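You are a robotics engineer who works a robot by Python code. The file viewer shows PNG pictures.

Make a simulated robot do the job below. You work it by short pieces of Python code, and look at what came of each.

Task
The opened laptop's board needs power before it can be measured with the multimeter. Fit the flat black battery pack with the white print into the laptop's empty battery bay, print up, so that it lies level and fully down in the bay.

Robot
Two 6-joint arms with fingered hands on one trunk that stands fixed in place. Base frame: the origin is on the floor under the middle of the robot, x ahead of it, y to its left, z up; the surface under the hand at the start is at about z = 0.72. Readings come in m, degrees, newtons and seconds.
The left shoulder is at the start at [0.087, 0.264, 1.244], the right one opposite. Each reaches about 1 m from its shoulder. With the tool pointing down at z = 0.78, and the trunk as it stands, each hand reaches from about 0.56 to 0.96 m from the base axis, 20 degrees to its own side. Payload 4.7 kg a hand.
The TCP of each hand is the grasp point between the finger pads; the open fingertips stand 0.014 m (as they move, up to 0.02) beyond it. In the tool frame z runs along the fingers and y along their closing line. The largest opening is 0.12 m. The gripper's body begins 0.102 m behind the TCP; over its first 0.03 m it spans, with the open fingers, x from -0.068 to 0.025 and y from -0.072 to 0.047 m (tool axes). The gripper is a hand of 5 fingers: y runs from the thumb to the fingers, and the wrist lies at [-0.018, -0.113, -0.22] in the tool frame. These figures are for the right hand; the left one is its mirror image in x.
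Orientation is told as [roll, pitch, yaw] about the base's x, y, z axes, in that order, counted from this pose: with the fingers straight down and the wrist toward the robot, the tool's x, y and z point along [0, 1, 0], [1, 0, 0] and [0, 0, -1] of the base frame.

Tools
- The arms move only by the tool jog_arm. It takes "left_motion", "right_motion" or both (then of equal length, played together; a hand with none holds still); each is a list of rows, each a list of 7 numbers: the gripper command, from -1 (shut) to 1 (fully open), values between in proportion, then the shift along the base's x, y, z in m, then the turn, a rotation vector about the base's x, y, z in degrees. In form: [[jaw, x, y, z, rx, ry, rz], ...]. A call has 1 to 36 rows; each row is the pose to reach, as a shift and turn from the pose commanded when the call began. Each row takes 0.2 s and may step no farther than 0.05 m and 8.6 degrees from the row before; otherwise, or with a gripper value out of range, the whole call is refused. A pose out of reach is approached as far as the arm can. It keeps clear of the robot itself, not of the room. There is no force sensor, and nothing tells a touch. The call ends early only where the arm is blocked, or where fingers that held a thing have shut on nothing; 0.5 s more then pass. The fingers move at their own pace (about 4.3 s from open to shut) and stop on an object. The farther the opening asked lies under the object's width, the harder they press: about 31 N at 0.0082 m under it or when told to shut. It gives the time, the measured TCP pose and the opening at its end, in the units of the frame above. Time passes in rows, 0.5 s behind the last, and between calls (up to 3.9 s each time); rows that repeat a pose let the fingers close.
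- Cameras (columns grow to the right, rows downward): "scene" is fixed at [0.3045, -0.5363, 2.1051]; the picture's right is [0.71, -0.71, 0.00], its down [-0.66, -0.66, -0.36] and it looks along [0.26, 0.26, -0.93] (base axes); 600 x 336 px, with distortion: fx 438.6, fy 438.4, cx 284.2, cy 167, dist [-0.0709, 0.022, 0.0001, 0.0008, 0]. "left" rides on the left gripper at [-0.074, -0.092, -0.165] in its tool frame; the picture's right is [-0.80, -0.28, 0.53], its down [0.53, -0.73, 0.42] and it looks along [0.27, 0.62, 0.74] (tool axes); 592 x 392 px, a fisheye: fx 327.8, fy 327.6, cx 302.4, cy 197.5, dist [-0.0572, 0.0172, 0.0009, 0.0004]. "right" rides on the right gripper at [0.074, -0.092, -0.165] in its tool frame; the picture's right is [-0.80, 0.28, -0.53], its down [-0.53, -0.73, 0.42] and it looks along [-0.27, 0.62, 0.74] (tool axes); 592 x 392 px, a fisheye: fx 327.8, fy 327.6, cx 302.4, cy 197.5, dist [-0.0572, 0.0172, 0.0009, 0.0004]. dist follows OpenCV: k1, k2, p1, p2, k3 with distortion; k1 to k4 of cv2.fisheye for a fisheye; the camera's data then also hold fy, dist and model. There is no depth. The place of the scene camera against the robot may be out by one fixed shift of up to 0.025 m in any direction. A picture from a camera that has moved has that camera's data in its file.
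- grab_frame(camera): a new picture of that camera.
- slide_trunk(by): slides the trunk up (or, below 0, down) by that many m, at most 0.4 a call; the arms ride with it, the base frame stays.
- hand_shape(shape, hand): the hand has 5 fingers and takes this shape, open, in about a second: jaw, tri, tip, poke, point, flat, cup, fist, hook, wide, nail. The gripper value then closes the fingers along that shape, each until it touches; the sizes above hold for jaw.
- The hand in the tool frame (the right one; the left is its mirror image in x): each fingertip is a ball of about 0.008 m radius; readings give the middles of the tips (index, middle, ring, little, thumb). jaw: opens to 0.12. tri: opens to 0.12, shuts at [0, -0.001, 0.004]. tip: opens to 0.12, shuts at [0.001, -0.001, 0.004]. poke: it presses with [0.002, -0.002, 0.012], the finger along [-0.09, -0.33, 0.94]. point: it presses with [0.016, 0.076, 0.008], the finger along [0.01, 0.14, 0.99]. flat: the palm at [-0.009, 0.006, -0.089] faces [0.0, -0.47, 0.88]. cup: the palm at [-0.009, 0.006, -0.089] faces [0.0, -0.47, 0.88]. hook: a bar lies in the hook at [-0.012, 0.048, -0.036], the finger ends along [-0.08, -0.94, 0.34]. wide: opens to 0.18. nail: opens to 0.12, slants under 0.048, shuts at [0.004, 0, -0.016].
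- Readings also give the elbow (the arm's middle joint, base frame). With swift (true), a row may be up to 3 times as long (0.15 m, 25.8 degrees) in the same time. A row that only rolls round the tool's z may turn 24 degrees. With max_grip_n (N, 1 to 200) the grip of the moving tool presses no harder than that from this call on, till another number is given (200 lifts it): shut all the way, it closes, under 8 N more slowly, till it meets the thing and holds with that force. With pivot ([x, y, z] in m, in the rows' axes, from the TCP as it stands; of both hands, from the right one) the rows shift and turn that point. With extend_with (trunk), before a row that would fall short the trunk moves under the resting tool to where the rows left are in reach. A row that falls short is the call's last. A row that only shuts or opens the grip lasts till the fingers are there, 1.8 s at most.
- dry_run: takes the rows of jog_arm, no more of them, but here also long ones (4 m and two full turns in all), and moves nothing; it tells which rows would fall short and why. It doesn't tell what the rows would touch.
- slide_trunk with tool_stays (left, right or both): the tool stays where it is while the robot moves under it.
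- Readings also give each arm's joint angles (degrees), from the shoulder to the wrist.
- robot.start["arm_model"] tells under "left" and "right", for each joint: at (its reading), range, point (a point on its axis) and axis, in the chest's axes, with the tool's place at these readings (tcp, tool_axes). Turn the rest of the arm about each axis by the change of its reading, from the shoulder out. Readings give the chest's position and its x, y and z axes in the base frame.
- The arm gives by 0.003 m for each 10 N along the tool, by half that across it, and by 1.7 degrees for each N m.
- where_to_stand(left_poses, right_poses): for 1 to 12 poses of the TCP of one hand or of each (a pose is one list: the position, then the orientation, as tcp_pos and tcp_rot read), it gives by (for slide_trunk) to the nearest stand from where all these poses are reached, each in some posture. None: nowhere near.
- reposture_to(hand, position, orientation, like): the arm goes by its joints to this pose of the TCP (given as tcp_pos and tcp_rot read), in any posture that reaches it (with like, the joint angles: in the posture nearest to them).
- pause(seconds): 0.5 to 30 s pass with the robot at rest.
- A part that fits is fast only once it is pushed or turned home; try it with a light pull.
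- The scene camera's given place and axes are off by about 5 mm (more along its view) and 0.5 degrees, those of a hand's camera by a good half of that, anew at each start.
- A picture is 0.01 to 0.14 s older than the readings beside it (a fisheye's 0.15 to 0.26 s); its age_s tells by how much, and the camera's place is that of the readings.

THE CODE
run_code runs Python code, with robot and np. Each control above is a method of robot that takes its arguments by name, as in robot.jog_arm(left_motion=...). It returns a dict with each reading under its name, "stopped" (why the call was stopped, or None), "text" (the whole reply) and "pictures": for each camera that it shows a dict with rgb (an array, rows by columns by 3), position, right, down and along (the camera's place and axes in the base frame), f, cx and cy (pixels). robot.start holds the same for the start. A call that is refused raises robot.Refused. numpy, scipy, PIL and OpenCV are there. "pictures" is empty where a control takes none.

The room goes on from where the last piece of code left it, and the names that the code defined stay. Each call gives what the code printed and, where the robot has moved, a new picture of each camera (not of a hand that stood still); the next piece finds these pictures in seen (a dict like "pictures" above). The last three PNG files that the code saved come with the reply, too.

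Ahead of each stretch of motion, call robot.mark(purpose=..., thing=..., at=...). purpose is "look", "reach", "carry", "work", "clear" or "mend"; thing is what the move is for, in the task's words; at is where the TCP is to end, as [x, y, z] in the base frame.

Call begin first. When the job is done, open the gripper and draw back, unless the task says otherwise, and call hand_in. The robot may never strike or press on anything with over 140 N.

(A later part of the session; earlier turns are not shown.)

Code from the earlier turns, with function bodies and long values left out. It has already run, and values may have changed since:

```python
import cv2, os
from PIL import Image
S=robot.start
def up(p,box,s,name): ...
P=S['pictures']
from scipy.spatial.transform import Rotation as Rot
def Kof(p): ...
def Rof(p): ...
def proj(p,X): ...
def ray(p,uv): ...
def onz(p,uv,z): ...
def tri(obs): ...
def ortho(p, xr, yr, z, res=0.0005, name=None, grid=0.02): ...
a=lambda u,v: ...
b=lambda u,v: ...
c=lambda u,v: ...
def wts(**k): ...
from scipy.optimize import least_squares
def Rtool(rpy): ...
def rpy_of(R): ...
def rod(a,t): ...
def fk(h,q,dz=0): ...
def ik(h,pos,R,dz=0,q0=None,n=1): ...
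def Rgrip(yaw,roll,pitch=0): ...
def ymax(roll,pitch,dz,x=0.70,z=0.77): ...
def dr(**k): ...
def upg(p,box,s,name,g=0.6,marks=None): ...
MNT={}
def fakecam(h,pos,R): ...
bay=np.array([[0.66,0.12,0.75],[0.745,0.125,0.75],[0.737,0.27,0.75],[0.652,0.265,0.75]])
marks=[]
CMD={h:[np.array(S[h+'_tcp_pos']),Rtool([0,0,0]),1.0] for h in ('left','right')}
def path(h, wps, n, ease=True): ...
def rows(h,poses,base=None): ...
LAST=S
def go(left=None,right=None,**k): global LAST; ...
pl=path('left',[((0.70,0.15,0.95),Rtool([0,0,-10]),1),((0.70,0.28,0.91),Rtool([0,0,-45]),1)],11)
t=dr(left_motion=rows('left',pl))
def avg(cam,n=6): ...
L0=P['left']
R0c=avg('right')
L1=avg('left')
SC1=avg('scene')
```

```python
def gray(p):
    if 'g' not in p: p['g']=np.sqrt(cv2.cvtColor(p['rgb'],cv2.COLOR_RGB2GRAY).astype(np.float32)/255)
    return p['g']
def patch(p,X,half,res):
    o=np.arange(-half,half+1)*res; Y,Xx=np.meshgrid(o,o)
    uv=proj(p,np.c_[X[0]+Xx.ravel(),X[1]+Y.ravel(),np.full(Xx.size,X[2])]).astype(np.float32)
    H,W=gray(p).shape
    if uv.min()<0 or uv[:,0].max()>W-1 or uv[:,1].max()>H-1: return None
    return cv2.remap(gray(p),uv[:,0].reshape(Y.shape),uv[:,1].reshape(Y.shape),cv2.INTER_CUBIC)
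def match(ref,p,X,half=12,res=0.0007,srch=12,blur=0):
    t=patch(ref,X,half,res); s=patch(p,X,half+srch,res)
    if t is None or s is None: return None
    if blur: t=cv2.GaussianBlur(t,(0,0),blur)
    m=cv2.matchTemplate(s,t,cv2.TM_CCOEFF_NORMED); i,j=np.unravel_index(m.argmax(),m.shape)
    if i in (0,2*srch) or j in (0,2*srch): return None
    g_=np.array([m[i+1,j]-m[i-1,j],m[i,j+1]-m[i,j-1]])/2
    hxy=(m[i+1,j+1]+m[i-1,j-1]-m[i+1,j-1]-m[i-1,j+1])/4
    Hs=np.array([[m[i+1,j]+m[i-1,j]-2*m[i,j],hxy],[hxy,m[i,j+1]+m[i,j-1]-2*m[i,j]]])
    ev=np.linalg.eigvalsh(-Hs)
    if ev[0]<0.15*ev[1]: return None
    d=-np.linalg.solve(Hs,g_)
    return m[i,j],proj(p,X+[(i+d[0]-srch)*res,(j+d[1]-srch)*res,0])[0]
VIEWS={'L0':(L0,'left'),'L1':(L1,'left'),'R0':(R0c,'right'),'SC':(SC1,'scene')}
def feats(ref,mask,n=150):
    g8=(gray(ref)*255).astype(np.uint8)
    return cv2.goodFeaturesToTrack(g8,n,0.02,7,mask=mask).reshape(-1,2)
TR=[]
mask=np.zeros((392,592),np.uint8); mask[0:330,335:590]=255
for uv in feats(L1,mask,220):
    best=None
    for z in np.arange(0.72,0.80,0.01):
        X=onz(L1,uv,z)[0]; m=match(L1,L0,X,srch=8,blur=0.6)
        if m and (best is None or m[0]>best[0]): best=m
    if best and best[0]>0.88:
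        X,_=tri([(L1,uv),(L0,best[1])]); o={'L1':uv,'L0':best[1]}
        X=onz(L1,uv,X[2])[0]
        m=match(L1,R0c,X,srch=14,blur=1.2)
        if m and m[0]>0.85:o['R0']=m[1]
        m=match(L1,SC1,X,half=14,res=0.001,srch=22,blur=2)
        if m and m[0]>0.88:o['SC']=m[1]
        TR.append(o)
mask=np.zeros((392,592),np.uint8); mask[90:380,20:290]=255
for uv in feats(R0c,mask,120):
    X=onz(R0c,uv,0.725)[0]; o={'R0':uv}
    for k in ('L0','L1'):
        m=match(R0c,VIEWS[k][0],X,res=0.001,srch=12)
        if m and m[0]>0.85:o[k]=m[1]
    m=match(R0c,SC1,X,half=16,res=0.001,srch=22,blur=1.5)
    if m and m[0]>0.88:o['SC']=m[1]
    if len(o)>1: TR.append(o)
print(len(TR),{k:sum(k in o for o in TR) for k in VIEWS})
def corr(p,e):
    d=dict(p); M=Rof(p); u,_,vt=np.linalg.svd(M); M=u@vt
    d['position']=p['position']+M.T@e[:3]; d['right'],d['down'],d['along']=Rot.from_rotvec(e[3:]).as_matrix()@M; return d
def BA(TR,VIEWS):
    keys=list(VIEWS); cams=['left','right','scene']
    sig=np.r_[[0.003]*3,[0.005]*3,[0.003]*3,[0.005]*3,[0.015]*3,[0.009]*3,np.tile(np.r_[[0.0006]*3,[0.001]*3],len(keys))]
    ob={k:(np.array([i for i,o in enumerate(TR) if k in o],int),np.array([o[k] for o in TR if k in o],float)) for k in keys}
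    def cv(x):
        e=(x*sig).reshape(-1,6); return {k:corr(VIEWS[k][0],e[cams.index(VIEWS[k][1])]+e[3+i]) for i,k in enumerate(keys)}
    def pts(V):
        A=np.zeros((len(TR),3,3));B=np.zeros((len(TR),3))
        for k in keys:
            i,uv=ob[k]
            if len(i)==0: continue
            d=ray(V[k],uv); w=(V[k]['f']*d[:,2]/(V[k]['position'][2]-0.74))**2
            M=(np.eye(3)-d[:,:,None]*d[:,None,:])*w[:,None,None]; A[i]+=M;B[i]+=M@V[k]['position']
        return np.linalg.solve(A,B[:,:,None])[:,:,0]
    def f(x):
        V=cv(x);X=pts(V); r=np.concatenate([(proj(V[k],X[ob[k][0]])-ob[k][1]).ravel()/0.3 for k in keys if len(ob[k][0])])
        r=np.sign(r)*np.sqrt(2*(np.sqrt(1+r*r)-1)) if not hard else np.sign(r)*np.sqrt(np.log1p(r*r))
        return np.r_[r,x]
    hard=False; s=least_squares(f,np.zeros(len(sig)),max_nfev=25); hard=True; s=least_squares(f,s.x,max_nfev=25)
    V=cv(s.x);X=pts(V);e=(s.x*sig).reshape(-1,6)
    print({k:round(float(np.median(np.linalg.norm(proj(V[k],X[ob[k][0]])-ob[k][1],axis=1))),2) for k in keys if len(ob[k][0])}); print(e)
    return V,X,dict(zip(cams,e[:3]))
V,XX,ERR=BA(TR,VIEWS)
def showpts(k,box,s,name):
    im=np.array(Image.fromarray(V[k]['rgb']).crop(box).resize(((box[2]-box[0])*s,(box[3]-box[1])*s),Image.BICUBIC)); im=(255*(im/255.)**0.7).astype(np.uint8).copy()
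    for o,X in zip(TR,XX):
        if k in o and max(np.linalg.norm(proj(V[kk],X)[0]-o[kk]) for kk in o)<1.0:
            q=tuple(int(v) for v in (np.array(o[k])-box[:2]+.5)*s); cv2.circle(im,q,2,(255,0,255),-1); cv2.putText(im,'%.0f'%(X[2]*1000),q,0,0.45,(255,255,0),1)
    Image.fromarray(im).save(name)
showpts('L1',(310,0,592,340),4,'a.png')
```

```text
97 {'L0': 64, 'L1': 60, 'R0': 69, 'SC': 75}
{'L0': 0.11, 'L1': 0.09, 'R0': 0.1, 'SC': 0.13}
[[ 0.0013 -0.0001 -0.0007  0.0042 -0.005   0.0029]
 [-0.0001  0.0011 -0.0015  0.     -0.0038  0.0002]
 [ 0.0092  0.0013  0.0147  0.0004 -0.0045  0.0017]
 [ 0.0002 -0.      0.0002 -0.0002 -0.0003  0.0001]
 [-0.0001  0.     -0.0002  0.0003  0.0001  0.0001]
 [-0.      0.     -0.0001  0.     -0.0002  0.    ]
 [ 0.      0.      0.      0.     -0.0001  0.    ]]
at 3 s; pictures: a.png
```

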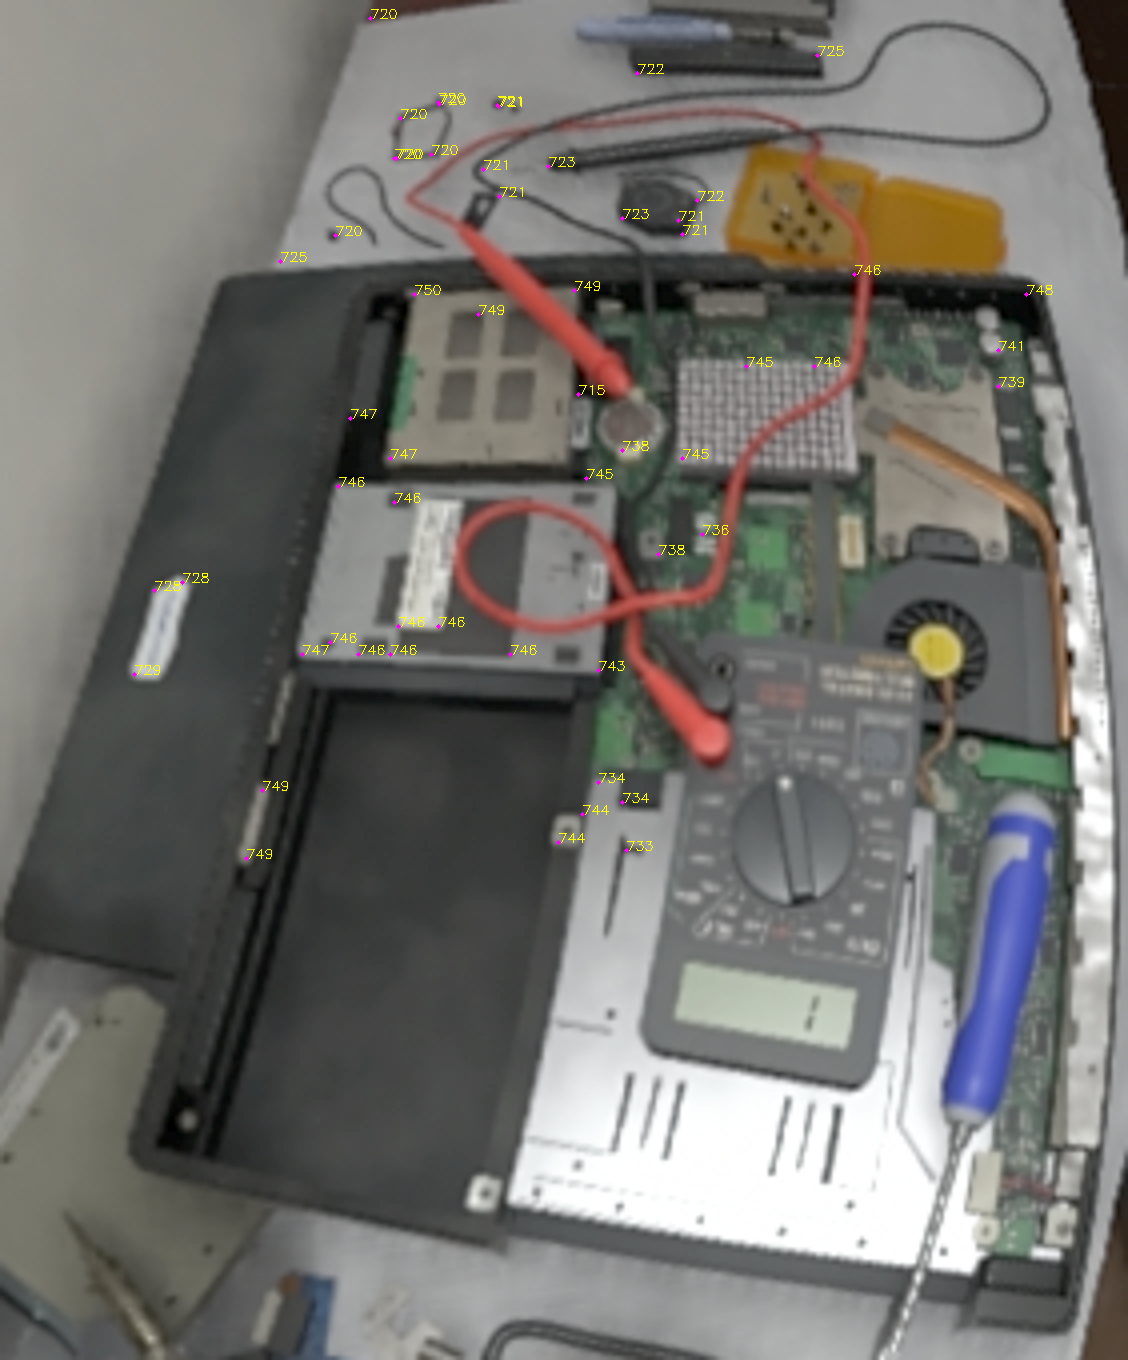

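```python
import matplotlib; matplotlib.use('Agg'); import matplotlib.pyplot as plt
def samp(p,X):
    uv=proj(p,X.reshape(-1,3)).astype(np.float32)
    return cv2.remap(gray(p),uv[:,0].reshape(X.shape[:2]),uv[:,1].reshape(X.shape[:2]),cv2.INTER_CUBIC)
def frame_img(p,c,yaw,z,ur,vr,res=0.00025):
    us=np.arange(ur[0],ur[1],res);vs=np.arange(vr[0],vr[1],res);Vv,U=np.meshgrid(vs,us);cy,sy=np.cos(np.radians(yaw)),np.sin(np.radians(yaw))
    return samp(p,np.dstack([c[0]+cy*U-sy*Vv,c[1]+sy*U+cy*Vv,np.full(U.shape,z)])),us,vs
fig,ax=plt.subplots(3,1,figsize=(11,19))
for a_,k in zip(ax,('L1','L0','SC')):
    im,us,vs=frame_img(V[k],(0.70,0.20),3.5,0.743,(-0.06,0.075),(-0.10,0.10))
    a_.imshow(im,cmap='gray',origin='lower',extent=(vs[0]*1e3,vs[-1]*1e3,us[0]*1e3,us[-1]*1e3),vmin=0.1,vmax=0.6);a_.invert_xaxis();a_.set_title(k);a_.minorticks_on()
plt.tight_layout();plt.savefig('a.png',dpi=85);plt.close()
```

```text
Traceback (most recent call last):
  File "code14", line 2, in <module>
    import matplotlib; matplotlib.use('Agg'); import matplotlib.pyplot as plt
    ^^^^^^^^^^^^^^^^^
ModuleNotFoundError: No module named 'matplotlib'
at 3 s; pictures: none, as the robot has not moved
```

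```python
def samp(p,X):
    uv=proj(p,X.reshape(-1,3)).astype(np.float32)
    return cv2.remap(gray(p),uv[:,0].reshape(X.shape[:2]),uv[:,1].reshape(X.shape[:2]),cv2.INTER_CUBIC)
def frame_img(p,c,yaw,z,ur,vr,res=0.0002):
    us=np.arange(ur[0],ur[1],res);vs=np.arange(vr[0],vr[1],res);Vv,U=np.meshgrid(vs,us);cy,sy=np.cos(np.radians(yaw)),np.sin(np.radians(yaw))
    return samp(p,np.dstack([c[0]+cy*U-sy*Vv,c[1]+sy*U+cy*Vv,np.full(U.shape,z)])),us,vs
def show(p,c,yaw,z,ur,vr,name,lo=0.1,hi=0.65,res=0.0002,rect=None):
    im,us,vs=frame_img(p,c,yaw,z,ur,vr,res)
    im=cv2.cvtColor((np.clip((im[::-1,::-1]-lo)/(hi-lo),0,1)*255).astype(np.uint8),cv2.COLOR_GRAY2RGB)
    px=lambda u,v:(int(round((vs[-1]-v/1e3)/res)),int(round((us[-1]-u/1e3)/res)))
    for u in range(-200,200,10):
        cv2.putText(im,str(u),(2,px(u,0)[1]+4),0,0.45,(255,255,0),1); cv2.putText(im,str(u),(px(0,u)[0]-12,14),0,0.45,(255,255,0),1)
        for v in range(-200,200,10): cv2.circle(im,px(u,v),1,(0,255,255),-1)
    if rect: cv2.rectangle(im,px(rect[0],rect[2]),px(rect[1],rect[3]),(255,0,0),1)
    Image.fromarray(im).save(name)
for n_,k in zip('abc',('L1','L0','SC')): show(V[k],(0.70,0.20),3.5,0.743,(-0.06,0.075),(-0.10,0.10),n_+'.png')
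```

```text
at 3 s; pictures: a.png, b.png, c.png
```

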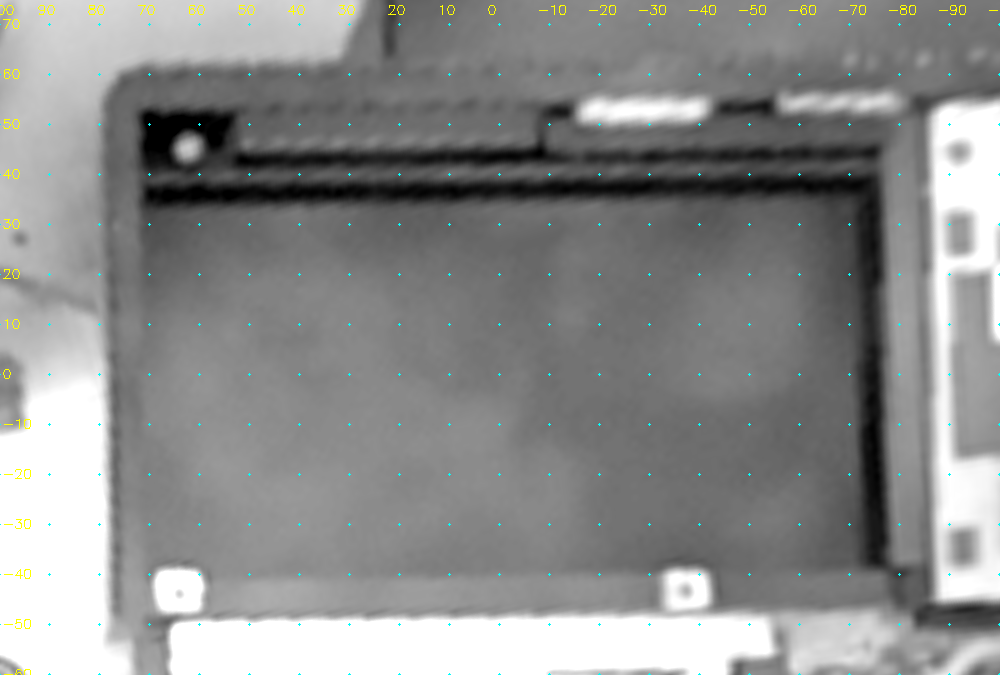

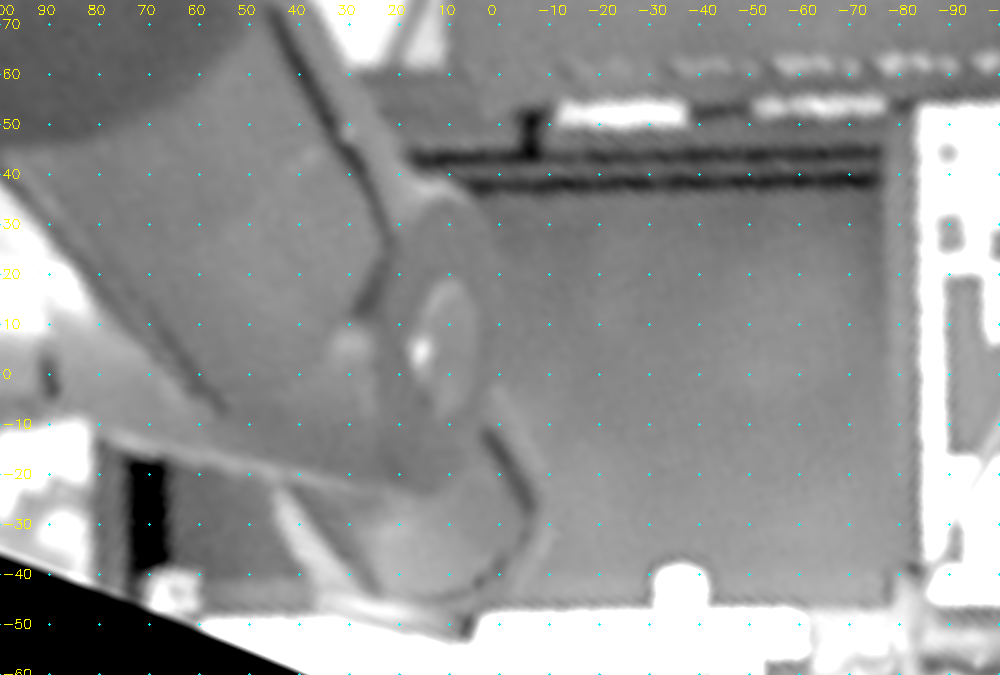

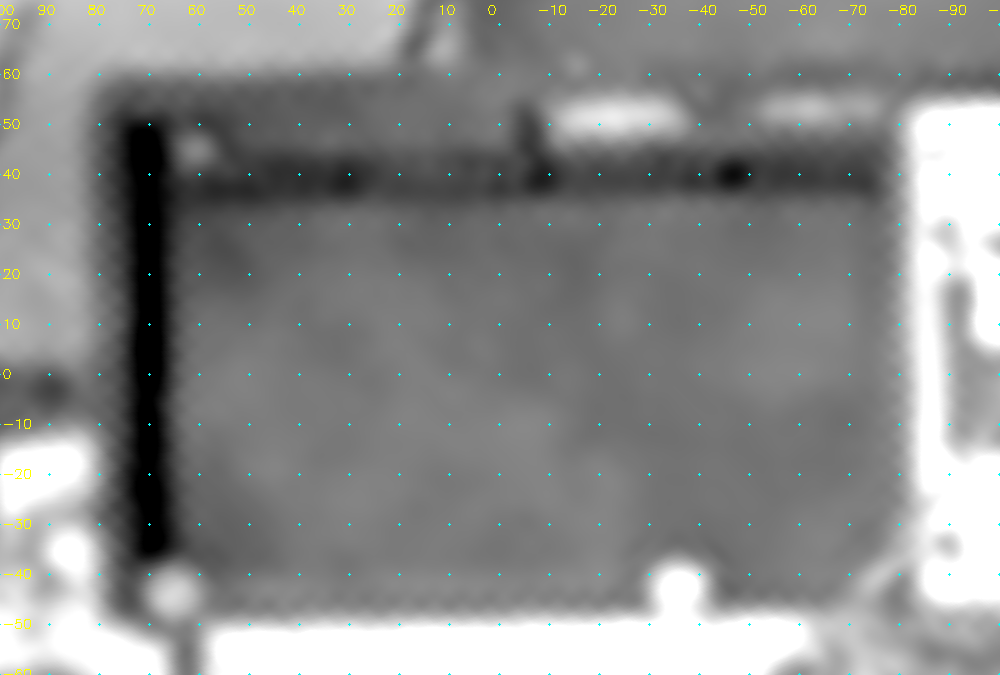

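```python
show(V['SC'],(0.775,-0.622),-2,0.732,(-0.095,0.11),(-0.07,0.07),'a.png',0.15,0.6)
im,us,vs=frame_img(V['SC'],(0.85,-0.95),0,0.0,(-0.04,0.06),(-0.1,0.1),0.002)
print(np.c_[us+0.85,im.mean(1)].round(3).T)
def drp(left=None,right=None):
    a_={}
    if left: a_['left_motion']=rows('left',[(np.array(p),R,j) for p,R,j in left])
    if right: a_['right_motion']=rows('right',[(np.array(p),R,j) for p,R,j in right])
    return '\n'.join(l for l in dr(**a_).split('\n') if 'fingertips' not in l)
Lw=((0.6,0.45,0.9),Rgrip(-20,0),1)
for z in (0.80,0.85,0.9,0.95,1.0):
    print(z,drp([Lw]*3,[((0.65,-0.3,0.9),Rgrip(30,0),1),((0.7,-0.1,0.9),Rgrip(70,0),1),((0.70,0.20,z),Rgrip(94,0),1)]))
```

```text
[[0.81  0.812 0.814 0.816 0.818 0.82  0.822 0.824 0.826 0.828 0.83  0.832 0.834 0.836 0.838 0.84  0.842 0.844 0.846 0.848 0.85  0.852 0.854 0.856 0.858 0.86
  0.862 0.864 0.866 0.868 0.87  0.872 0.874 0.876 0.878 0.88  0.882 0.884 0.886 0.888 0.89  0.892 0.894 0.896 0.898 0.9   0.902 0.904 0.906 0.908]
 [0.345 0.349 0.352 0.354 0.355 0.353 0.35  0.346 0.342 0.338 0.334 0.329 0.324 0.318 0.313 0.31  0.307 0.304 0.297 0.285 0.268 0.248 0.232 0.223 0.223 0.227
  0.231 0.23  0.228 0.23  0.238 0.246 0.249 0.254 0.277 0.325 0.383 0.432 0.459 0.468 0.469 0.469 0.469 0.471 0.473 0.475 0.477 0.477 0.477 0.475]]
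0.8 right hand would fall short: row 3 (row 3: the arm is stretched; short by 0.01 m and 1.0 degrees; the last pose is in reach with the trunk moved by -0.15 m; with extend_with the robot looks for a place from which the rows are in reach)
0.85 right hand would fall short: row 3 (row 3: the arm would meet the robot's body; short by 0.007 m and 1.0 degrees; the last pose is in reach with the trunk moved by -0.1 m; with extend_with the robot looks for a place from which the rows are in reach)
0.9 every row is in reach
0.95 every row is in reach
1.0 every row is in reach
at 3 s; pictures: scene, a.png
```

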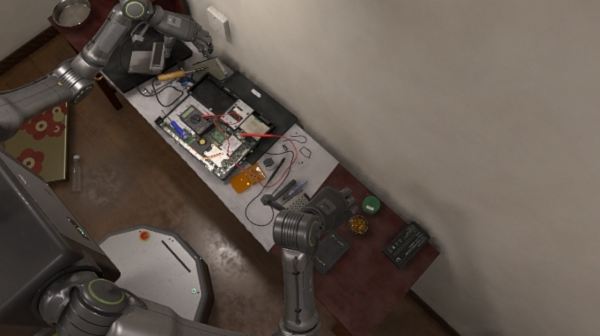

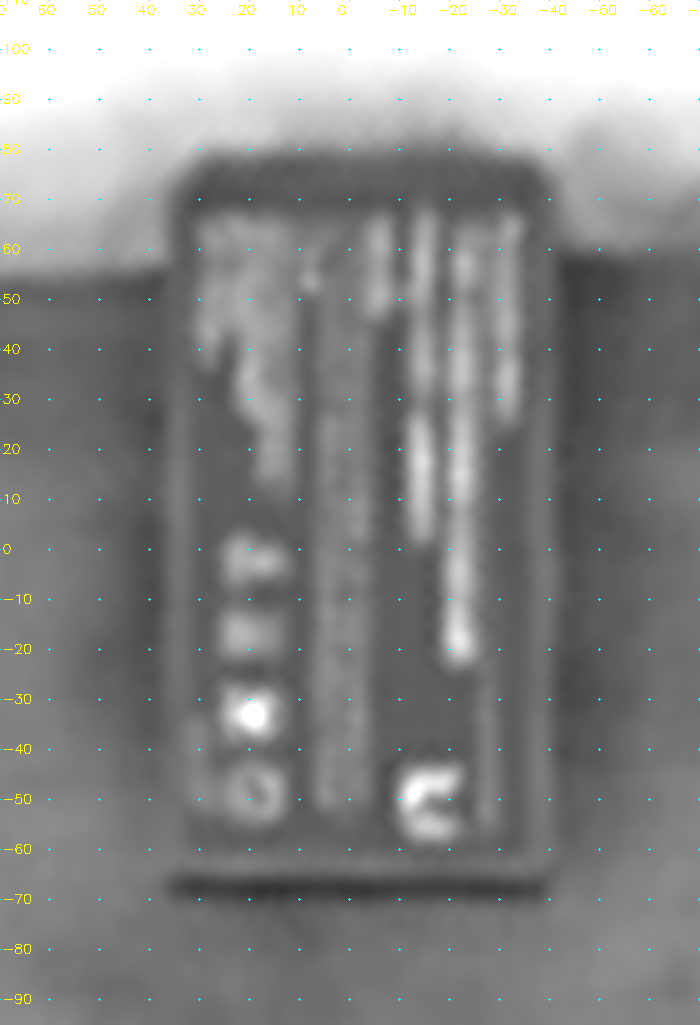

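```python
def rep(h,pos,R,dz,q0=None):
    e,q=ik(h,np.array(pos),R,dz,q0=q0 if q0 is not None else [50,20,0,70,10,-95,0]); el=fk(h,q,dz)[2][3]
    return '%.3f %s el %s'%(e,q.round(0),el.round(2))
for dz in (-0.1,-0.15,-0.2):
    print('dz',dz)
    for z in (0.733,0.80,0.84): print(' Rpick',z,rep('right',(0.755,-0.623,z),Rgrip(-93,0),dz))
    for pos,yaw in (((0.64,-0.55,0.83),-55),((0.66,-0.35,0.84),0),((0.70,-0.1,0.84),50)): print(' Rway',pos,rep('right',pos,Rgrip(yaw,0),dz))
    for yaw in (60,70,80,94):
        for z in (0.76,0.82): print(' Rset',yaw,z,rep('right',(0.725,0.20,z),Rgrip(yaw,0),dz))
    for yaw in (-110,-100,-86,60,70,4):
        for z in (0.76,0.81): print(' L',yaw,z,rep('left',(0.705,0.20,z),Rgrip(yaw,0),dz))
b2=lambda u,v:(150+u/5-0.5,170+v/5-0.5)
print('stand',tri([(V['R0'],b2(418,636)),(V['SC'],b(300,460))]),tri([(V['R0'],b2(425,953)),(V['SC'],b(240,660))]))
print('tin',tri([(V['R0'],b2(612,273)),(V['SC'],b(560,265))]))
print('plug',tri([(V['L1'],(310+710/4-.5,738/4-.5)),(V['L0'],(295+810/8-.5,255+1020/8-.5))]))
print('lead',tri([(V['L1'],(310+636/4-.5,603/4-.5)),(V['L0'],(295+935/8-.5,255+795/8-.5))]))
```

```text
dz -0.1
 Rpick 0.733 0.000 [ 50.  32.   0.  43. -10. -91.  81.] el [ 0.42 -0.44  0.94]
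 Rpick 0.8 0.000 [  51.   35.    0.   50.   -9. -100.   77.] el [ 0.43 -0.45  0.96]
 Rpick 0.84 0.000 [  53.   36.    0.   53.   -9. -104.   75.] el [ 0.43 -0.46  0.98]
 Rway (0.64, -0.55, 0.83) 0.000 [  28.   43.    0.  102.   12. -109.   57.] el [ 0.29 -0.54  0.88]
 Rway (0.66, -0.35, 0.84) 0.000 [  31.   30.    0.  112.   27. -102.   19.] el [ 0.32 -0.46  0.84]
 Rway (0.7, -0.1, 0.84) 0.000 [  44.    6.    0.   94.   32. -102.  -23.] el [ 0.4  -0.27  0.85]
 Rset 60 0.76 0.000 [ 59. -19.   0.  49.  16. -72. -31.] el [ 0.4  -0.07  0.93]
 Rset 60 0.82 0.000 [ 62. -18.   0.  54.  17. -80. -28.] el [ 0.41 -0.07  0.95]
 Rset 70 0.76 0.000 [ 63. -17.   0.  43.  24. -73. -42.] el [ 0.42 -0.07  0.95]
 Rset 70 0.82 0.000 [ 65. -16.   0.  49.  25. -80. -38.] el [ 0.43 -0.07  0.96]
 Rset 80 0.76 0.000 [ 68. -15.   0.  33.  32. -72. -53.] el [ 0.44 -0.08  0.98]
 Rset 80 0.82 0.000 [ 70. -14.   0.  41.  32. -80. -48.] el [ 0.44 -0.08  0.99]
 Rset 94 0.76 0.006 [ 80. -13.   0.  10.  46. -68. -74.] el [ 0.46 -0.07  1.06]
 Rset 94 0.82 0.000 [ 81. -12.   0.  18.  44. -76. -68.] el [ 0.46 -0.07  1.06]
 L -110 0.76 0.000 [  51.   16.    0.   57.   56. -112.  -90.] el [0.44 0.33 0.91]
 L -110 0.81 0.004 [  53.   17.    0.   61.   60. -115.  -84.] el [0.45 0.33 0.93]
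 L -100 0.76 0.000 [  48.   17.    0.   63.   57. -108.  -79.] el [0.43 0.34 0.89]
 L -100 0.81 0.000 [  51.   18.    0.   67.   60. -112.  -74.] el [0.44 0.34 0.91]
 L -86 0.76 0.000 [  44.   17.    0.   72.   56. -103.  -65.] el [0.41 0.35 0.87]
 L -86 0.81 0.000 [  47.   19.    0.   75.   59. -106.  -61.] el [0.42 0.35 0.89]
 L 60 0.76 0.000 [  39.   -7.    0.   88.  -40. -109.   56.] el [0.36 0.18 0.82]
 L 60 0.81 0.000 [  43.   -6.    0.   91.  -40. -115.   53.] el [0.38 0.18 0.84]
 L 70 0.76 0.000 [  42.   -7.    0.   83.  -42. -113.   66.] el [0.37 0.18 0.83]
 L 70 0.81 0.011 [  44.   -8.    0.   87.  -45. -115.   61.] el [0.38 0.17 0.84]
 L 4 0.76 0.000 [ 32.   3.   0. 101.  -3. -95.  12.] el [0.33 0.26 0.79]
 L 4 0.81 0.000 [  36.    4.    0.  104.   -2. -102.   13.] el [0.36 0.27 0.81]
dz -0.15
 Rpick 0.733 0.000 [ 51.  34.   0.  49.  -9. -98.  78.] el [ 0.42 -0.45  0.91]
 Rpick 0.8 0.000 [  54.   36.    0.   53.   -9. -105.   75.] el [ 0.43 -0.46  0.93]
 Rpick 0.84 0.000 [  56.   38.    0.   55.   -9. -108.   73.] el [ 0.44 -0.46  0.95]
 Rway (0.64, -0.55, 0.83) 0.000 [  32.   46.    0.  104.   16. -114.   57.] el [ 0.31 -0.55  0.86]
 Rway (0.66, -0.35, 0.84) 0.000 [  35.   33.    0.  113.   31. -107.   22.] el [ 0.35 -0.47  0.82]
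 Rway (0.7, -0.1, 0.84) 0.000 [  48.    7.    0.   96.   35. -107.  -19.] el [ 0.42 -0.27  0.83]
 Rset 60 0.76 0.000 [ 62. -18.   0.  54.  16. -78. -28.] el [ 0.41 -0.07  0.89]
 Rset 60 0.82 0.000 [ 66. -17.   0.  57.  18. -84. -25.] el [ 0.42 -0.07  0.92]
 Rset 70 0.76 0.000 [ 65. -16.   0.  48.  24. -79. -38.] el [ 0.43 -0.07  0.91]
 Rset 70 0.82 0.000 [ 69. -15.   0.  52.  26. -84. -35.] el [ 0.44 -0.07  0.93]
 Rset 80 0.76 0.000 [ 69. -14.   0.  40.  32. -79. -49.] el [ 0.44 -0.08  0.94]
 Rset 80 0.82 0.000 [ 72. -14.   0.  44.  33. -84. -45.] el [ 0.45 -0.08  0.96]
 Rset 94 0.76 0.000 [ 82. -12.   0.  13.  46. -73. -71.] el [ 0.46 -0.07  1.03]
 Rset 94 0.82 0.000 [ 81. -11.   0.  26.  44. -83. -63.] el [ 0.47 -0.07  1.02]
 L -110 0.76 0.004 [  53.   17.    0.   61.   60. -115.  -84.] el [0.45 0.33 0.88]
 L -110 0.81 0.018 [  55.   20.    0.   66.   66. -115.  -78.] el [0.45 0.35 0.89]
 L -100 0.76 0.000 [  51.   18.    0.   67.   60. -112.  -74.] el [0.44 0.34 0.86]
 L -100 0.81 0.000 [  54.   20.    0.   69.   64. -115.  -70.] el [0.45 0.35 0.88]
 L -86 0.76 0.000 [  47.   19.    0.   75.   59. -106.  -61.] el [0.42 0.35 0.84]
 L -86 0.81 0.000 [  50.   20.    0.   77.   62. -109.  -56.] el [0.44 0.36 0.86]
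 L 60 0.76 0.000 [  43.   -6.    0.   91.  -40. -115.   53.] el [0.38 0.18 0.79]
 L 60 0.81 0.017 [  45.   -7.    0.   94.  -44. -115.   49.] el [0.38 0.17 0.8 ]
 L 70 0.76 0.011 [  44.   -8.    0.   87.  -45. -115.   61.] el [0.38 0.17 0.79]
 L 70 0.81 0.028 [  45.   -9.    0.   92.  -50. -115.   56.] el [0.38 0.16 0.8 ]
 L 4 0.76 0.000 [  36.    4.    0.  104.   -2. -102.   13.] el [0.36 0.27 0.76]
 L 4 0.81 0.000 [  41.    6.    0.  106.    0. -109.   14.] el [0.38 0.27 0.78]
dz -0.2
 Rpick 0.733 0.000 [  53.   36.    0.   52.   -9. -103.   76.] el [ 0.43 -0.46  0.87]
 Rpick 0.8 0.000 [  57.   38.    0.   55.   -9. -109.   72.] el [ 0.44 -0.46  0.91]
 Rpick 0.84 0.000 [  59.   39.    0.   55.   -9. -112.   70.] el [ 0.45 -0.47  0.93]
 Rway (0.64, -0.55, 0.83) 0.011 [  34.   50.    0.  105.   22. -115.   59.] el [ 0.31 -0.57  0.84]
 Rway (0.66, -0.35, 0.84) 0.000 [  41.   36.    0.  114.   35. -112.   24.] el [ 0.37 -0.48  0.81]
 Rway (0.7, -0.1, 0.84) 0.000 [  53.    9.    0.   96.   38. -110.  -15.] el [ 0.45 -0.28  0.81]
 Rset 60 0.76 0.000 [ 65. -17.   0.  57.  18. -84. -25.] el [ 0.42 -0.07  0.86]
 Rset 60 0.82 0.000 [ 70. -16.   0.  58.  20. -88. -22.] el [ 0.44 -0.07  0.89]
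 Rset 70 0.76 0.000 [ 68. -15.   0.  51.  26. -84. -35.] el [ 0.44 -0.07  0.88]
 Rset 70 0.82 0.000 [ 73. -14.   0.  53.  28. -88. -32.] el [ 0.45 -0.07  0.91]
 Rset 80 0.76 0.000 [ 72. -14.   0.  44.  33. -83. -46.] el [ 0.45 -0.08  0.9 ]
 Rset 80 0.82 0.000 [ 76. -12.   0.  46.  35. -88. -42.] el [ 0.46 -0.08  0.93]
 Rset 94 0.76 0.000 [ 80. -12.   0.  25.  44. -82. -63.] el [ 0.47 -0.07  0.96]
 Rset 94 0.82 0.000 [ 84. -10.   0.  29.  45. -87. -59.] el [ 0.47 -0.07  0.99]
 L -110 0.76 0.018 [  55.   20.    0.   66.   66. -115.  -78.] el [0.45 0.35 0.84]
 L -110 0.81 0.028 [  57.   22.    0.   69.   71. -115.  -73.] el [0.46 0.36 0.86]
 L -100 0.76 0.000 [  54.   20.    0.   69.   64. -115.  -70.] el [0.45 0.35 0.83]
 L -100 0.81 0.010 [  56.   22.    0.   72.   68. -115.  -65.] el [0.46 0.36 0.85]
 L -86 0.76 0.000 [  50.   20.    0.   77.   62. -109.  -56.] el [0.44 0.36 0.81]
 L -86 0.81 0.000 [  54.   22.    0.   78.   65. -112.  -52.] el [0.45 0.36 0.84]
 L 60 0.76 0.017 [  45.   -7.    0.   94.  -44. -115.   49.] el [0.38 0.17 0.75]
 L 60 0.81 0.034 [  48.   -8.    0.   97.  -49. -115.   44.] el [0.39 0.16 0.76]
 L 70 0.76 0.028 [  45.   -9.    0.   92.  -50. -115.   56.] el [0.38 0.16 0.75]
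 L 70 0.81 0.044 [  48.  -10.    0.   95.  -55. -115.   51.] el [0.39 0.15 0.76]
 L 4 0.76 0.000 [  41.    6.    0.  106.    0. -109.   14.] el [0.38 0.27 0.73]
 L 4 0.81 0.000 [  46.    8.    0.  107.    3. -115.   16.] el [0.41 0.28 0.77]
stand (array([ 0.6257, -0.4442,  0.7753]), [array([-0. ,  0.1]), array([ 0. , -0.1])]) (array([ 0.5461, -0.4844,  0.7608]), [array([ 0.2, -0.3]), array([-0.2,  0.1])])
tin (array([ 0.7835, -0.4647,  0.7428]), [array([0., 0.]), array([ 0., -0.])])
plug (array([0.6192, 0.1413, 0.7746]), [array([-0.2, -0. ]), array([0.1, 0.1])])
lead (array([0.6453, 0.1075, 0.7796]), [array([-0.4, -0. ]), array([0.2, 0.3])])
at 3 s; pictures: none, as the robot has not moved
```

```python
show(V['SC'],(0.582,-0.405),0,1.2,(-0.2,0.1),(-0.12,0.14),'a.png',0.15,0.8,res=0.0003)
for yaw in (65,75,85,94):
  for z in (0.91,0.96,1.01,1.06):
    t=drp([Lw]*3,[((0.68,-0.3,0.9),Rgrip(30,0),1),((0.74,-0.1,z),Rgrip(60,0),1),((0.738,0.20,z),Rgrip(yaw,3),1)])
    print(yaw,z,rep('right',(0.738,0.20,z),Rgrip(yaw,3),0,[70,-12,0,40,30,-80,-45]),t[36:110] if 'short' in t else t)
```

```text
65 0.91 0.000 [ 67. -15.   0.  43.  26. -75. -34.] el [ 0.44 -0.08  1.08] row 3: the arm would meet the robot's body; short by 0.007 m and 0.0 degre
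65 0.96 0.000 [ 70. -14.   0.  46.  27. -80. -31.] el [ 0.44 -0.08  1.09] every row is in reach
65 1.01 0.000 [ 74. -13.   0.  48.  29. -84. -28.] el [ 0.45 -0.08  1.12] every row is in reach
65 1.06 0.000 [ 78. -12.   0.  48.  31. -88. -25.] el [ 0.46 -0.08  1.15] every row is in reach
75 0.91 0.000 [ 73. -13.   0.  32.  35. -74. -46.] el [ 0.45 -0.08  1.11] every row is in reach
75 0.96 0.000 [ 75. -13.   0.  37.  35. -80. -42.] el [ 0.46 -0.08  1.12] every row is in reach
75 1.01 0.000 [ 78. -11.   0.  39.  36. -84. -39.] el [ 0.46 -0.08  1.15] every row is in reach
75 1.06 0.000 [ 82. -10.   0.  40.  39. -87. -36.] el [ 0.47 -0.08  1.18] every row is in reach
85 0.91 0.003 [ 84. -12.   0.  10.  46. -69. -63.] el [ 0.47 -0.07  1.18] row 3: the arm is stretched; short by 0.006 m and 1.0 degrees; the last po
85 0.96 0.000 [ 83. -11.   0.  19.  44. -76. -57.] el [ 0.47 -0.07  1.18] every row is in reach
85 1.01 0.000 [ 85. -10.   0.  25.  44. -81. -53.] el [ 0.47 -0.07  1.19] every row is in reach
85 1.06 0.000 [ 89.  -9.   0.  25.  46. -84. -50.] el [ 0.48 -0.07  1.22] every row is in reach
94 0.91 0.014 [ 84. -12.   0.  10.  48. -72. -71.] el [ 0.47 -0.07  1.18] row 3: the arm is stretched; short by 0.031 m and 3.0 degrees; no clear po
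94 0.96 0.010 [ 88. -10.   0.  10.  49. -75. -69.] el [ 0.47 -0.07  1.21] row 3: the arm is stretched; short by 0.021 m and 2.0 degrees; no clear po
94 1.01 0.007 [ 92.  -9.   0.  10.  51. -79. -67.] el [ 0.47 -0.06  1.24] row 3: the arm is stretched; short by 0.017 m and 2.0 degrees; no clear po
94 1.06 0.007 [ 95.  -8.   0.  10.  52. -82. -64.] el [ 0.47 -0.06  1.27] row 3: the arm is stretched; short by 0.016 m and 2.0 degrees; no clear po
at 3 s; pictures: scene, a.png
```

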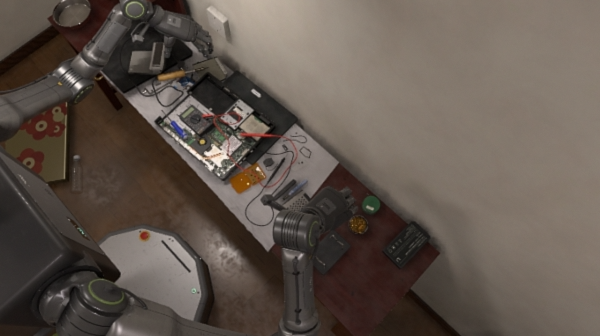

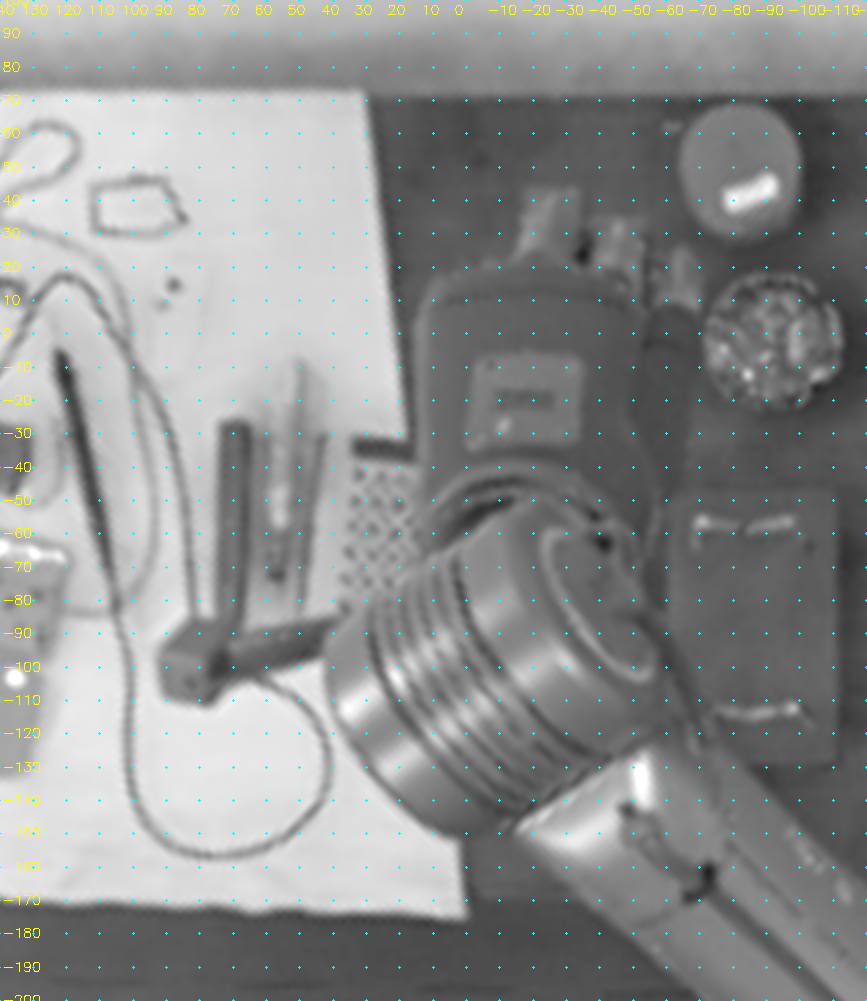

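```python
upg(V['SC'],np.array((60,0,260,110)),6,'a.png',0.5)
upg(V['L0'],np.array((70,290,330,392)),5,'b.png',0.45)
def onx(p,uv,x):
    d=ray(p,uv); t=(x-p['position'][0])/d[:,0]; return p['position']+d*t[:,None]
print('socket',onx(V['SC'],[(211,5),(228,19),(230,40)],0.86))
print('panel rear edge',onx(V['L0'],[(224,333),(190,324),(157,317)],0.83))
print(onx(V['SC'],[(187,25),(181,2)],0.83))
print(rep('left',(0.70,0.28,0.91),Rgrip(-45,0),-0.15))
```

```text
socket [[0.86   0.3378 0.9598]
 [0.86   0.2544 0.9612]
 [0.86   0.2634 0.845 ]]
panel rear edge [[0.83   0.4667 0.7002]
 [0.83   0.4575 0.8011]
 [0.83   0.4619 0.8748]]
[[0.83   0.4861 0.7585]
 [0.83   0.4796 0.887 ]]
0.000 [  49.   33.    0.   96.   58. -105.  -13.] el [0.42 0.45 0.89]
at 3 s; pictures: a.png, b.png
```

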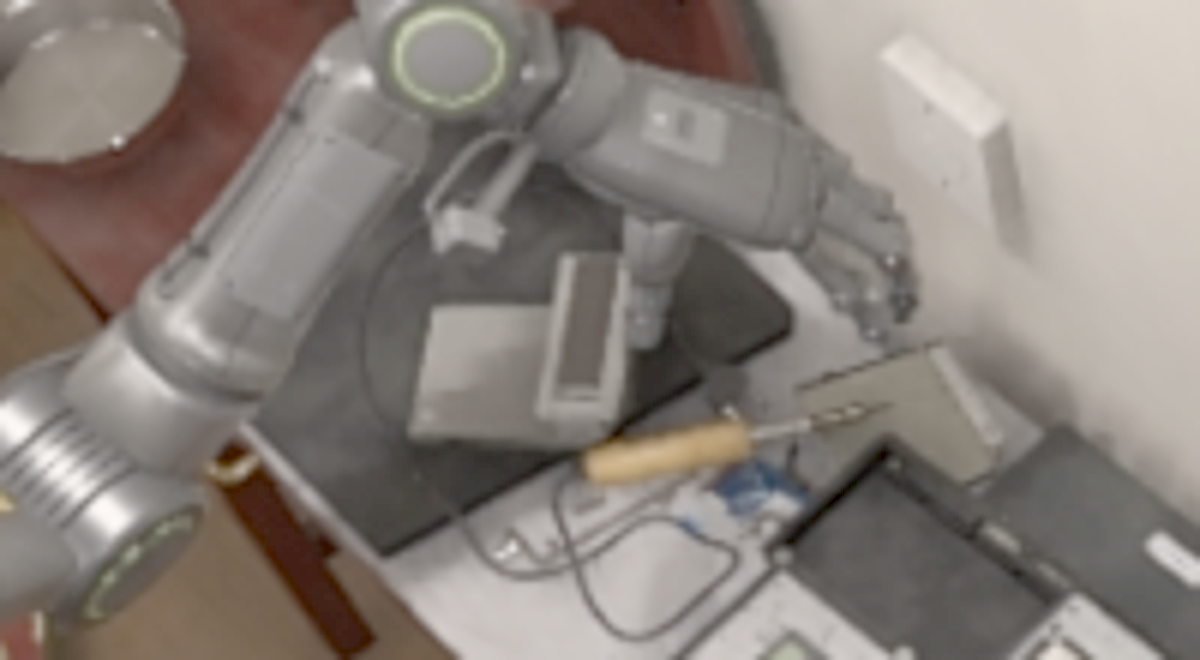

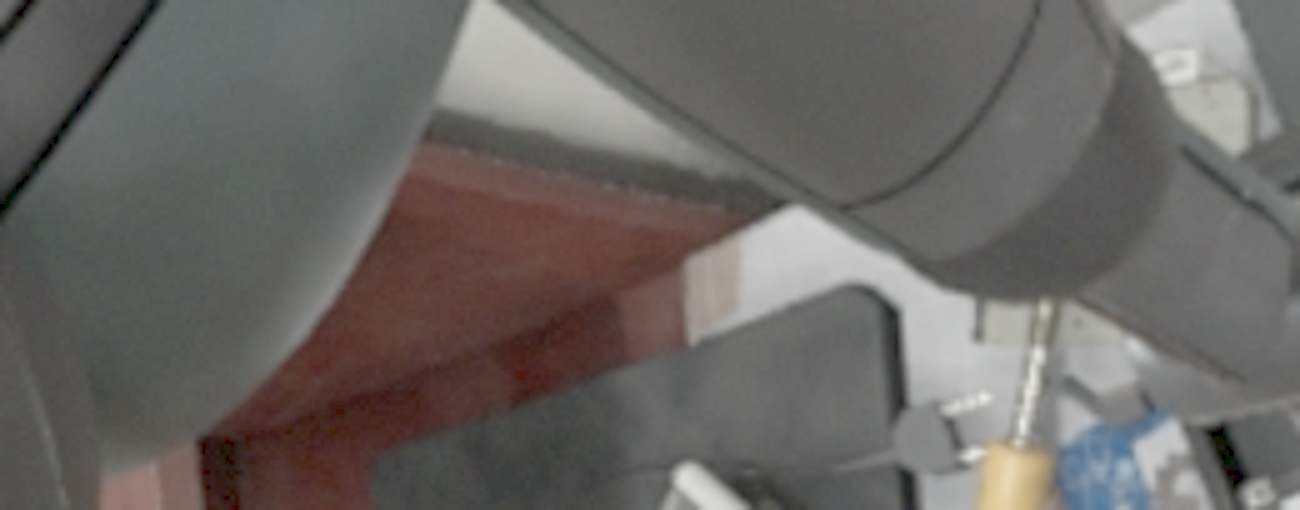

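```python
for uv in ((164,42),(154,42)): print(tri([(V['SC'],uv),(V['L0'],(70+687/5-.5,290+468/5-.5))]))
HP=np.array([[x,y,z] for x in (-0.068,0.028) for y in (-0.079,0.086) for z in (-0.1,0.013)]+[[0.092,y,z] for y in (-0.11,-0.08) for z in (-0.15,-0.19)]+[[-0.018+0.065*np.cos(t),-0.113+0.065*np.sin(t),-0.22] for t in np.arange(0,6.3,0.8)])
def extent(h,ps):
    A=np.vstack([p+(HP*([1,1,1] if h=='right' else [-1,1,1]))@R.T for p,R,j in ps]); return A.min(0),A.max(0)
J=lambda w:w/0.06-1
robot.mark(purpose='reach',thing='the flat black battery pack',at=[0.75,-0.623,0.80])
r=robot.slide_trunk(by=-0.15,tool_stays='left'); LAST=r; print(r['text'])
DZ=-0.15; CMD['right'][0]=CMD['right'][0]+[0,0,-0.15]
pr=path('right',[((0.64,-0.58,0.885),Rgrip(-45,0),0.85),((0.75,-0.623,0.85),Rgrip(-92.7,3),J(0.10)),((0.75,-0.623,0.80),Rgrip(-92.7,3),J(0.10))],17)
print(extent('right',pr)); t=dr(right_motion=rows('right',pr)); print(t)
if r['stopped'] is None and t.startswith('every'): go(right=pr)
```

```text
(array([0.7204, 0.4888, 0.7565]), [array([ 0.1, -0.1]), array([0.1, 0.2])])
(array([0.7418, 0.6205, 0.6288]), [array([ 1.6, -2.3]), array([2.3, 3.9])])
t: 6.4
left_tcp_pos: [0.6982, 0.2813, 0.9117]
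left_tcp_rot: [0.0, 0.1, -45.0]
left_finger_gap: 0.1198
left_shape: jaw
left_fingertips: [[-0.0073, 0.0688, 0.0042], [0.0132, 0.0676, 0.0049], [0.0327, 0.0685, 0.0002], [0.0511, 0.0667, -0.0218], [-0.0005, -0.0692, 0.0034]]
left_joint angles: [48.8, 33.3, 0.0, 97.3, 58.4, -105.2, -12.1]
left_elbow: [0.414, 0.4508, 0.8942]
right_tcp_pos: [0.5814, -0.4063, 0.8793]
right_tcp_rot: [0.1, 0.1, 0.0]
right_finger_gap: 0.1196
right_shape: jaw
right_fingertips: [[0.0077, 0.0681, 0.0049], [-0.0125, 0.0676, 0.0055], [-0.0336, 0.0689, 0.0005], [-0.0509, 0.0673, -0.022], [-0.0002, -0.0691, 0.0032]]
right_joint angles: [29.2, 52.5, 0.0, 125.1, 50.3, -104.2, 35.0]
right_elbow: [0.2798, -0.5862, 0.8876]
trunk travel left (down, up): [-0.563, 0.377]
chest position: [0.0054, -0.0007, 1.0872]
chest axes: [[1.0, 0.0, -0.0043], [0.0, 1.0, 0.0005], [0.0043, -0.0005, 1.0]]
(array([ 0.4084, -0.7103,  0.7835]), array([ 0.8391, -0.3233,  1.0991]))
every row is in reach
right fingertips at the last pose, as now bent (base frame): [[0.754, -0.69, 0.798], [0.734, -0.689, 0.796], [0.714, -0.689, 0.8], [0.695, -0.686, 0.821], [0.753, -0.553, 0.799]]
Traceback (most recent call last):
  File "code20", line 12, in <module>
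    if r['stopped'] is None and t.startswith('every'): go(right=pr)
                                                       ~~^^^^^^^^^^
  File "code11", line 25, in go
    r=robot.jog_arm(**a_,**k); LAST=r
Refused: row 6 steps farther than a row can; nothing moved
at 6 s; pictures: scene, right
```

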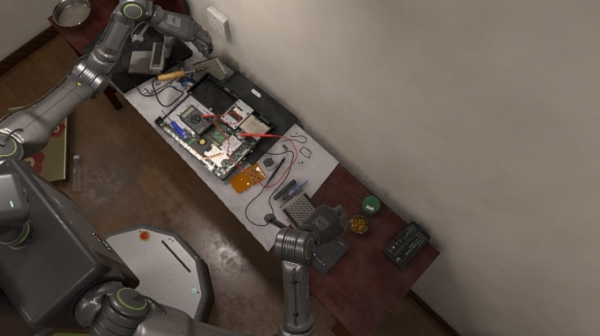

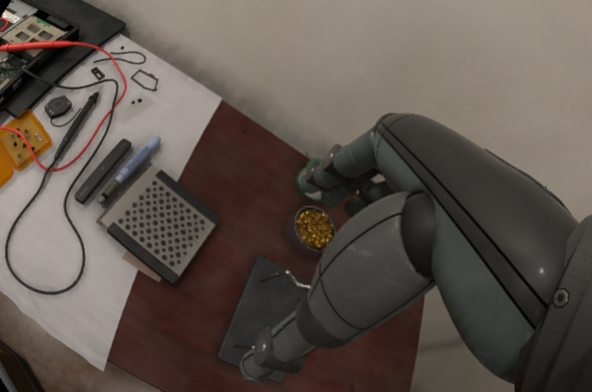

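```python
R1=avg('right')
def retime(h,dense,v=0.035,w=7.5,n=None,start=None):
    ps=[start or CMD[h]]+dense
    d=[max(np.linalg.norm(b_[0]-a_[0])/v,np.degrees(Rot.from_matrix(b_[1]@a_[1].T).magnitude())/w,1e-6) for a_,b_ in zip(ps[:-1],ps[1:])]
    s=np.r_[0,np.cumsum(d)]
    if n is None: n=max(2,int(np.ceil(s[-1]+1.6)))
    wv=np.ones(n)
    if n>=5: wv[[0,-1]]=0.45; wv[[1,-2]]=0.8
    u=np.cumsum(wv)/wv.sum()*s[-1]
    return [ps[int(np.abs(s-x).argmin())] for x in u[:-1]]+[ps[-1]]
def curve(h,wps,**k): return retime(h,path(h,wps,300,False),**k)
pr=curve('right',[((0.64,-0.58,0.885),Rgrip(-45,0),0.85),((0.75,-0.623,0.85),Rgrip(-85,3),J(0.10)),((0.75,-0.623,0.80),Rgrip(-92.7,3),J(0.10))])
print(len(pr),extent('right',pr)); t=dr(right_motion=rows('right',pr)); print(t)
if t.startswith('every'):
    r=go(right=pr); print(r['right_fingertips'])
```

```text
14 (array([ 0.4064, -0.7103,  0.7835]), array([ 0.8391, -0.3205,  1.0991]))
every row is in reach
right fingertips at the last pose, as now bent (base frame): [[0.754, -0.69, 0.798], [0.734, -0.689, 0.796], [0.714, -0.689, 0.8], [0.695, -0.686, 0.821], [0.753, -0.553, 0.799]]
right cmd [ 0.75  -0.623  0.8  ] [  3.    0.  -92.7] got [0.7521, -0.6225, 0.8009] [2.8, -0.2, -92.5] gap 0.0995 q [50.0, 37.2, 0.0, 61.1, -6.7, -106.4, 76.5]
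stopped None t 10.4
[[0.0071, 0.0592, 0.0047], [-0.0129, 0.0585, 0.0044], [-0.0328, 0.0605, -0.0001], [-0.0507, 0.0586, -0.0179], [0.0004, -0.0584, 0.0039]]
at 10 s; pictures: scene, right
```

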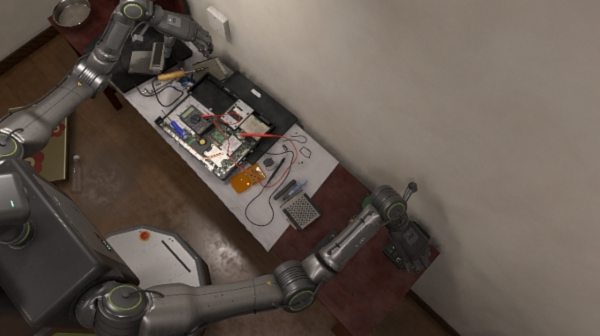

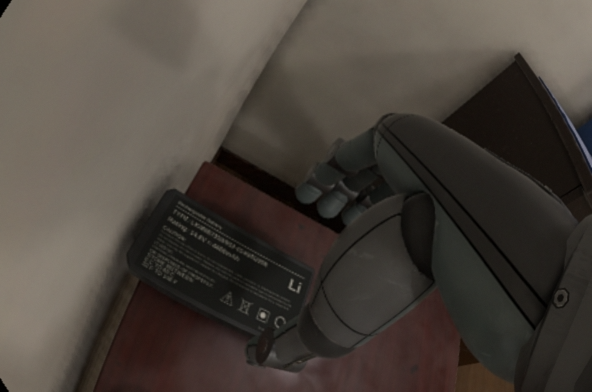

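```python
R2=avg('right'); R2c=corr(R2,ERR['right'])
upg(R2c,np.array((110,150,350,380)),5,'a.png',0.5)
show(R2c,(0.7814,-0.6245),-2.7,0.732,(-0.09,0.09),(-0.10,0.06),'b.png',0.1,0.6)
show(V['SC'],(0.7814,-0.6245),-2.7,0.732,(-0.09,0.09),(-0.10,0.06),'c.png',0.1,0.6)
print(R2c['position'])
print('table corner',onz(R2c,[(204.5,161)],0.719),onz(V['SC'],[b(1050,580)],0.719))
```

```text
[ 0.8207 -0.5324  0.9709]
table corner [[ 0.838  -0.7191  0.719 ]] [[ 0.8377 -0.7183  0.719 ]]
at 10 s; pictures: a.png, b.png, c.png
```

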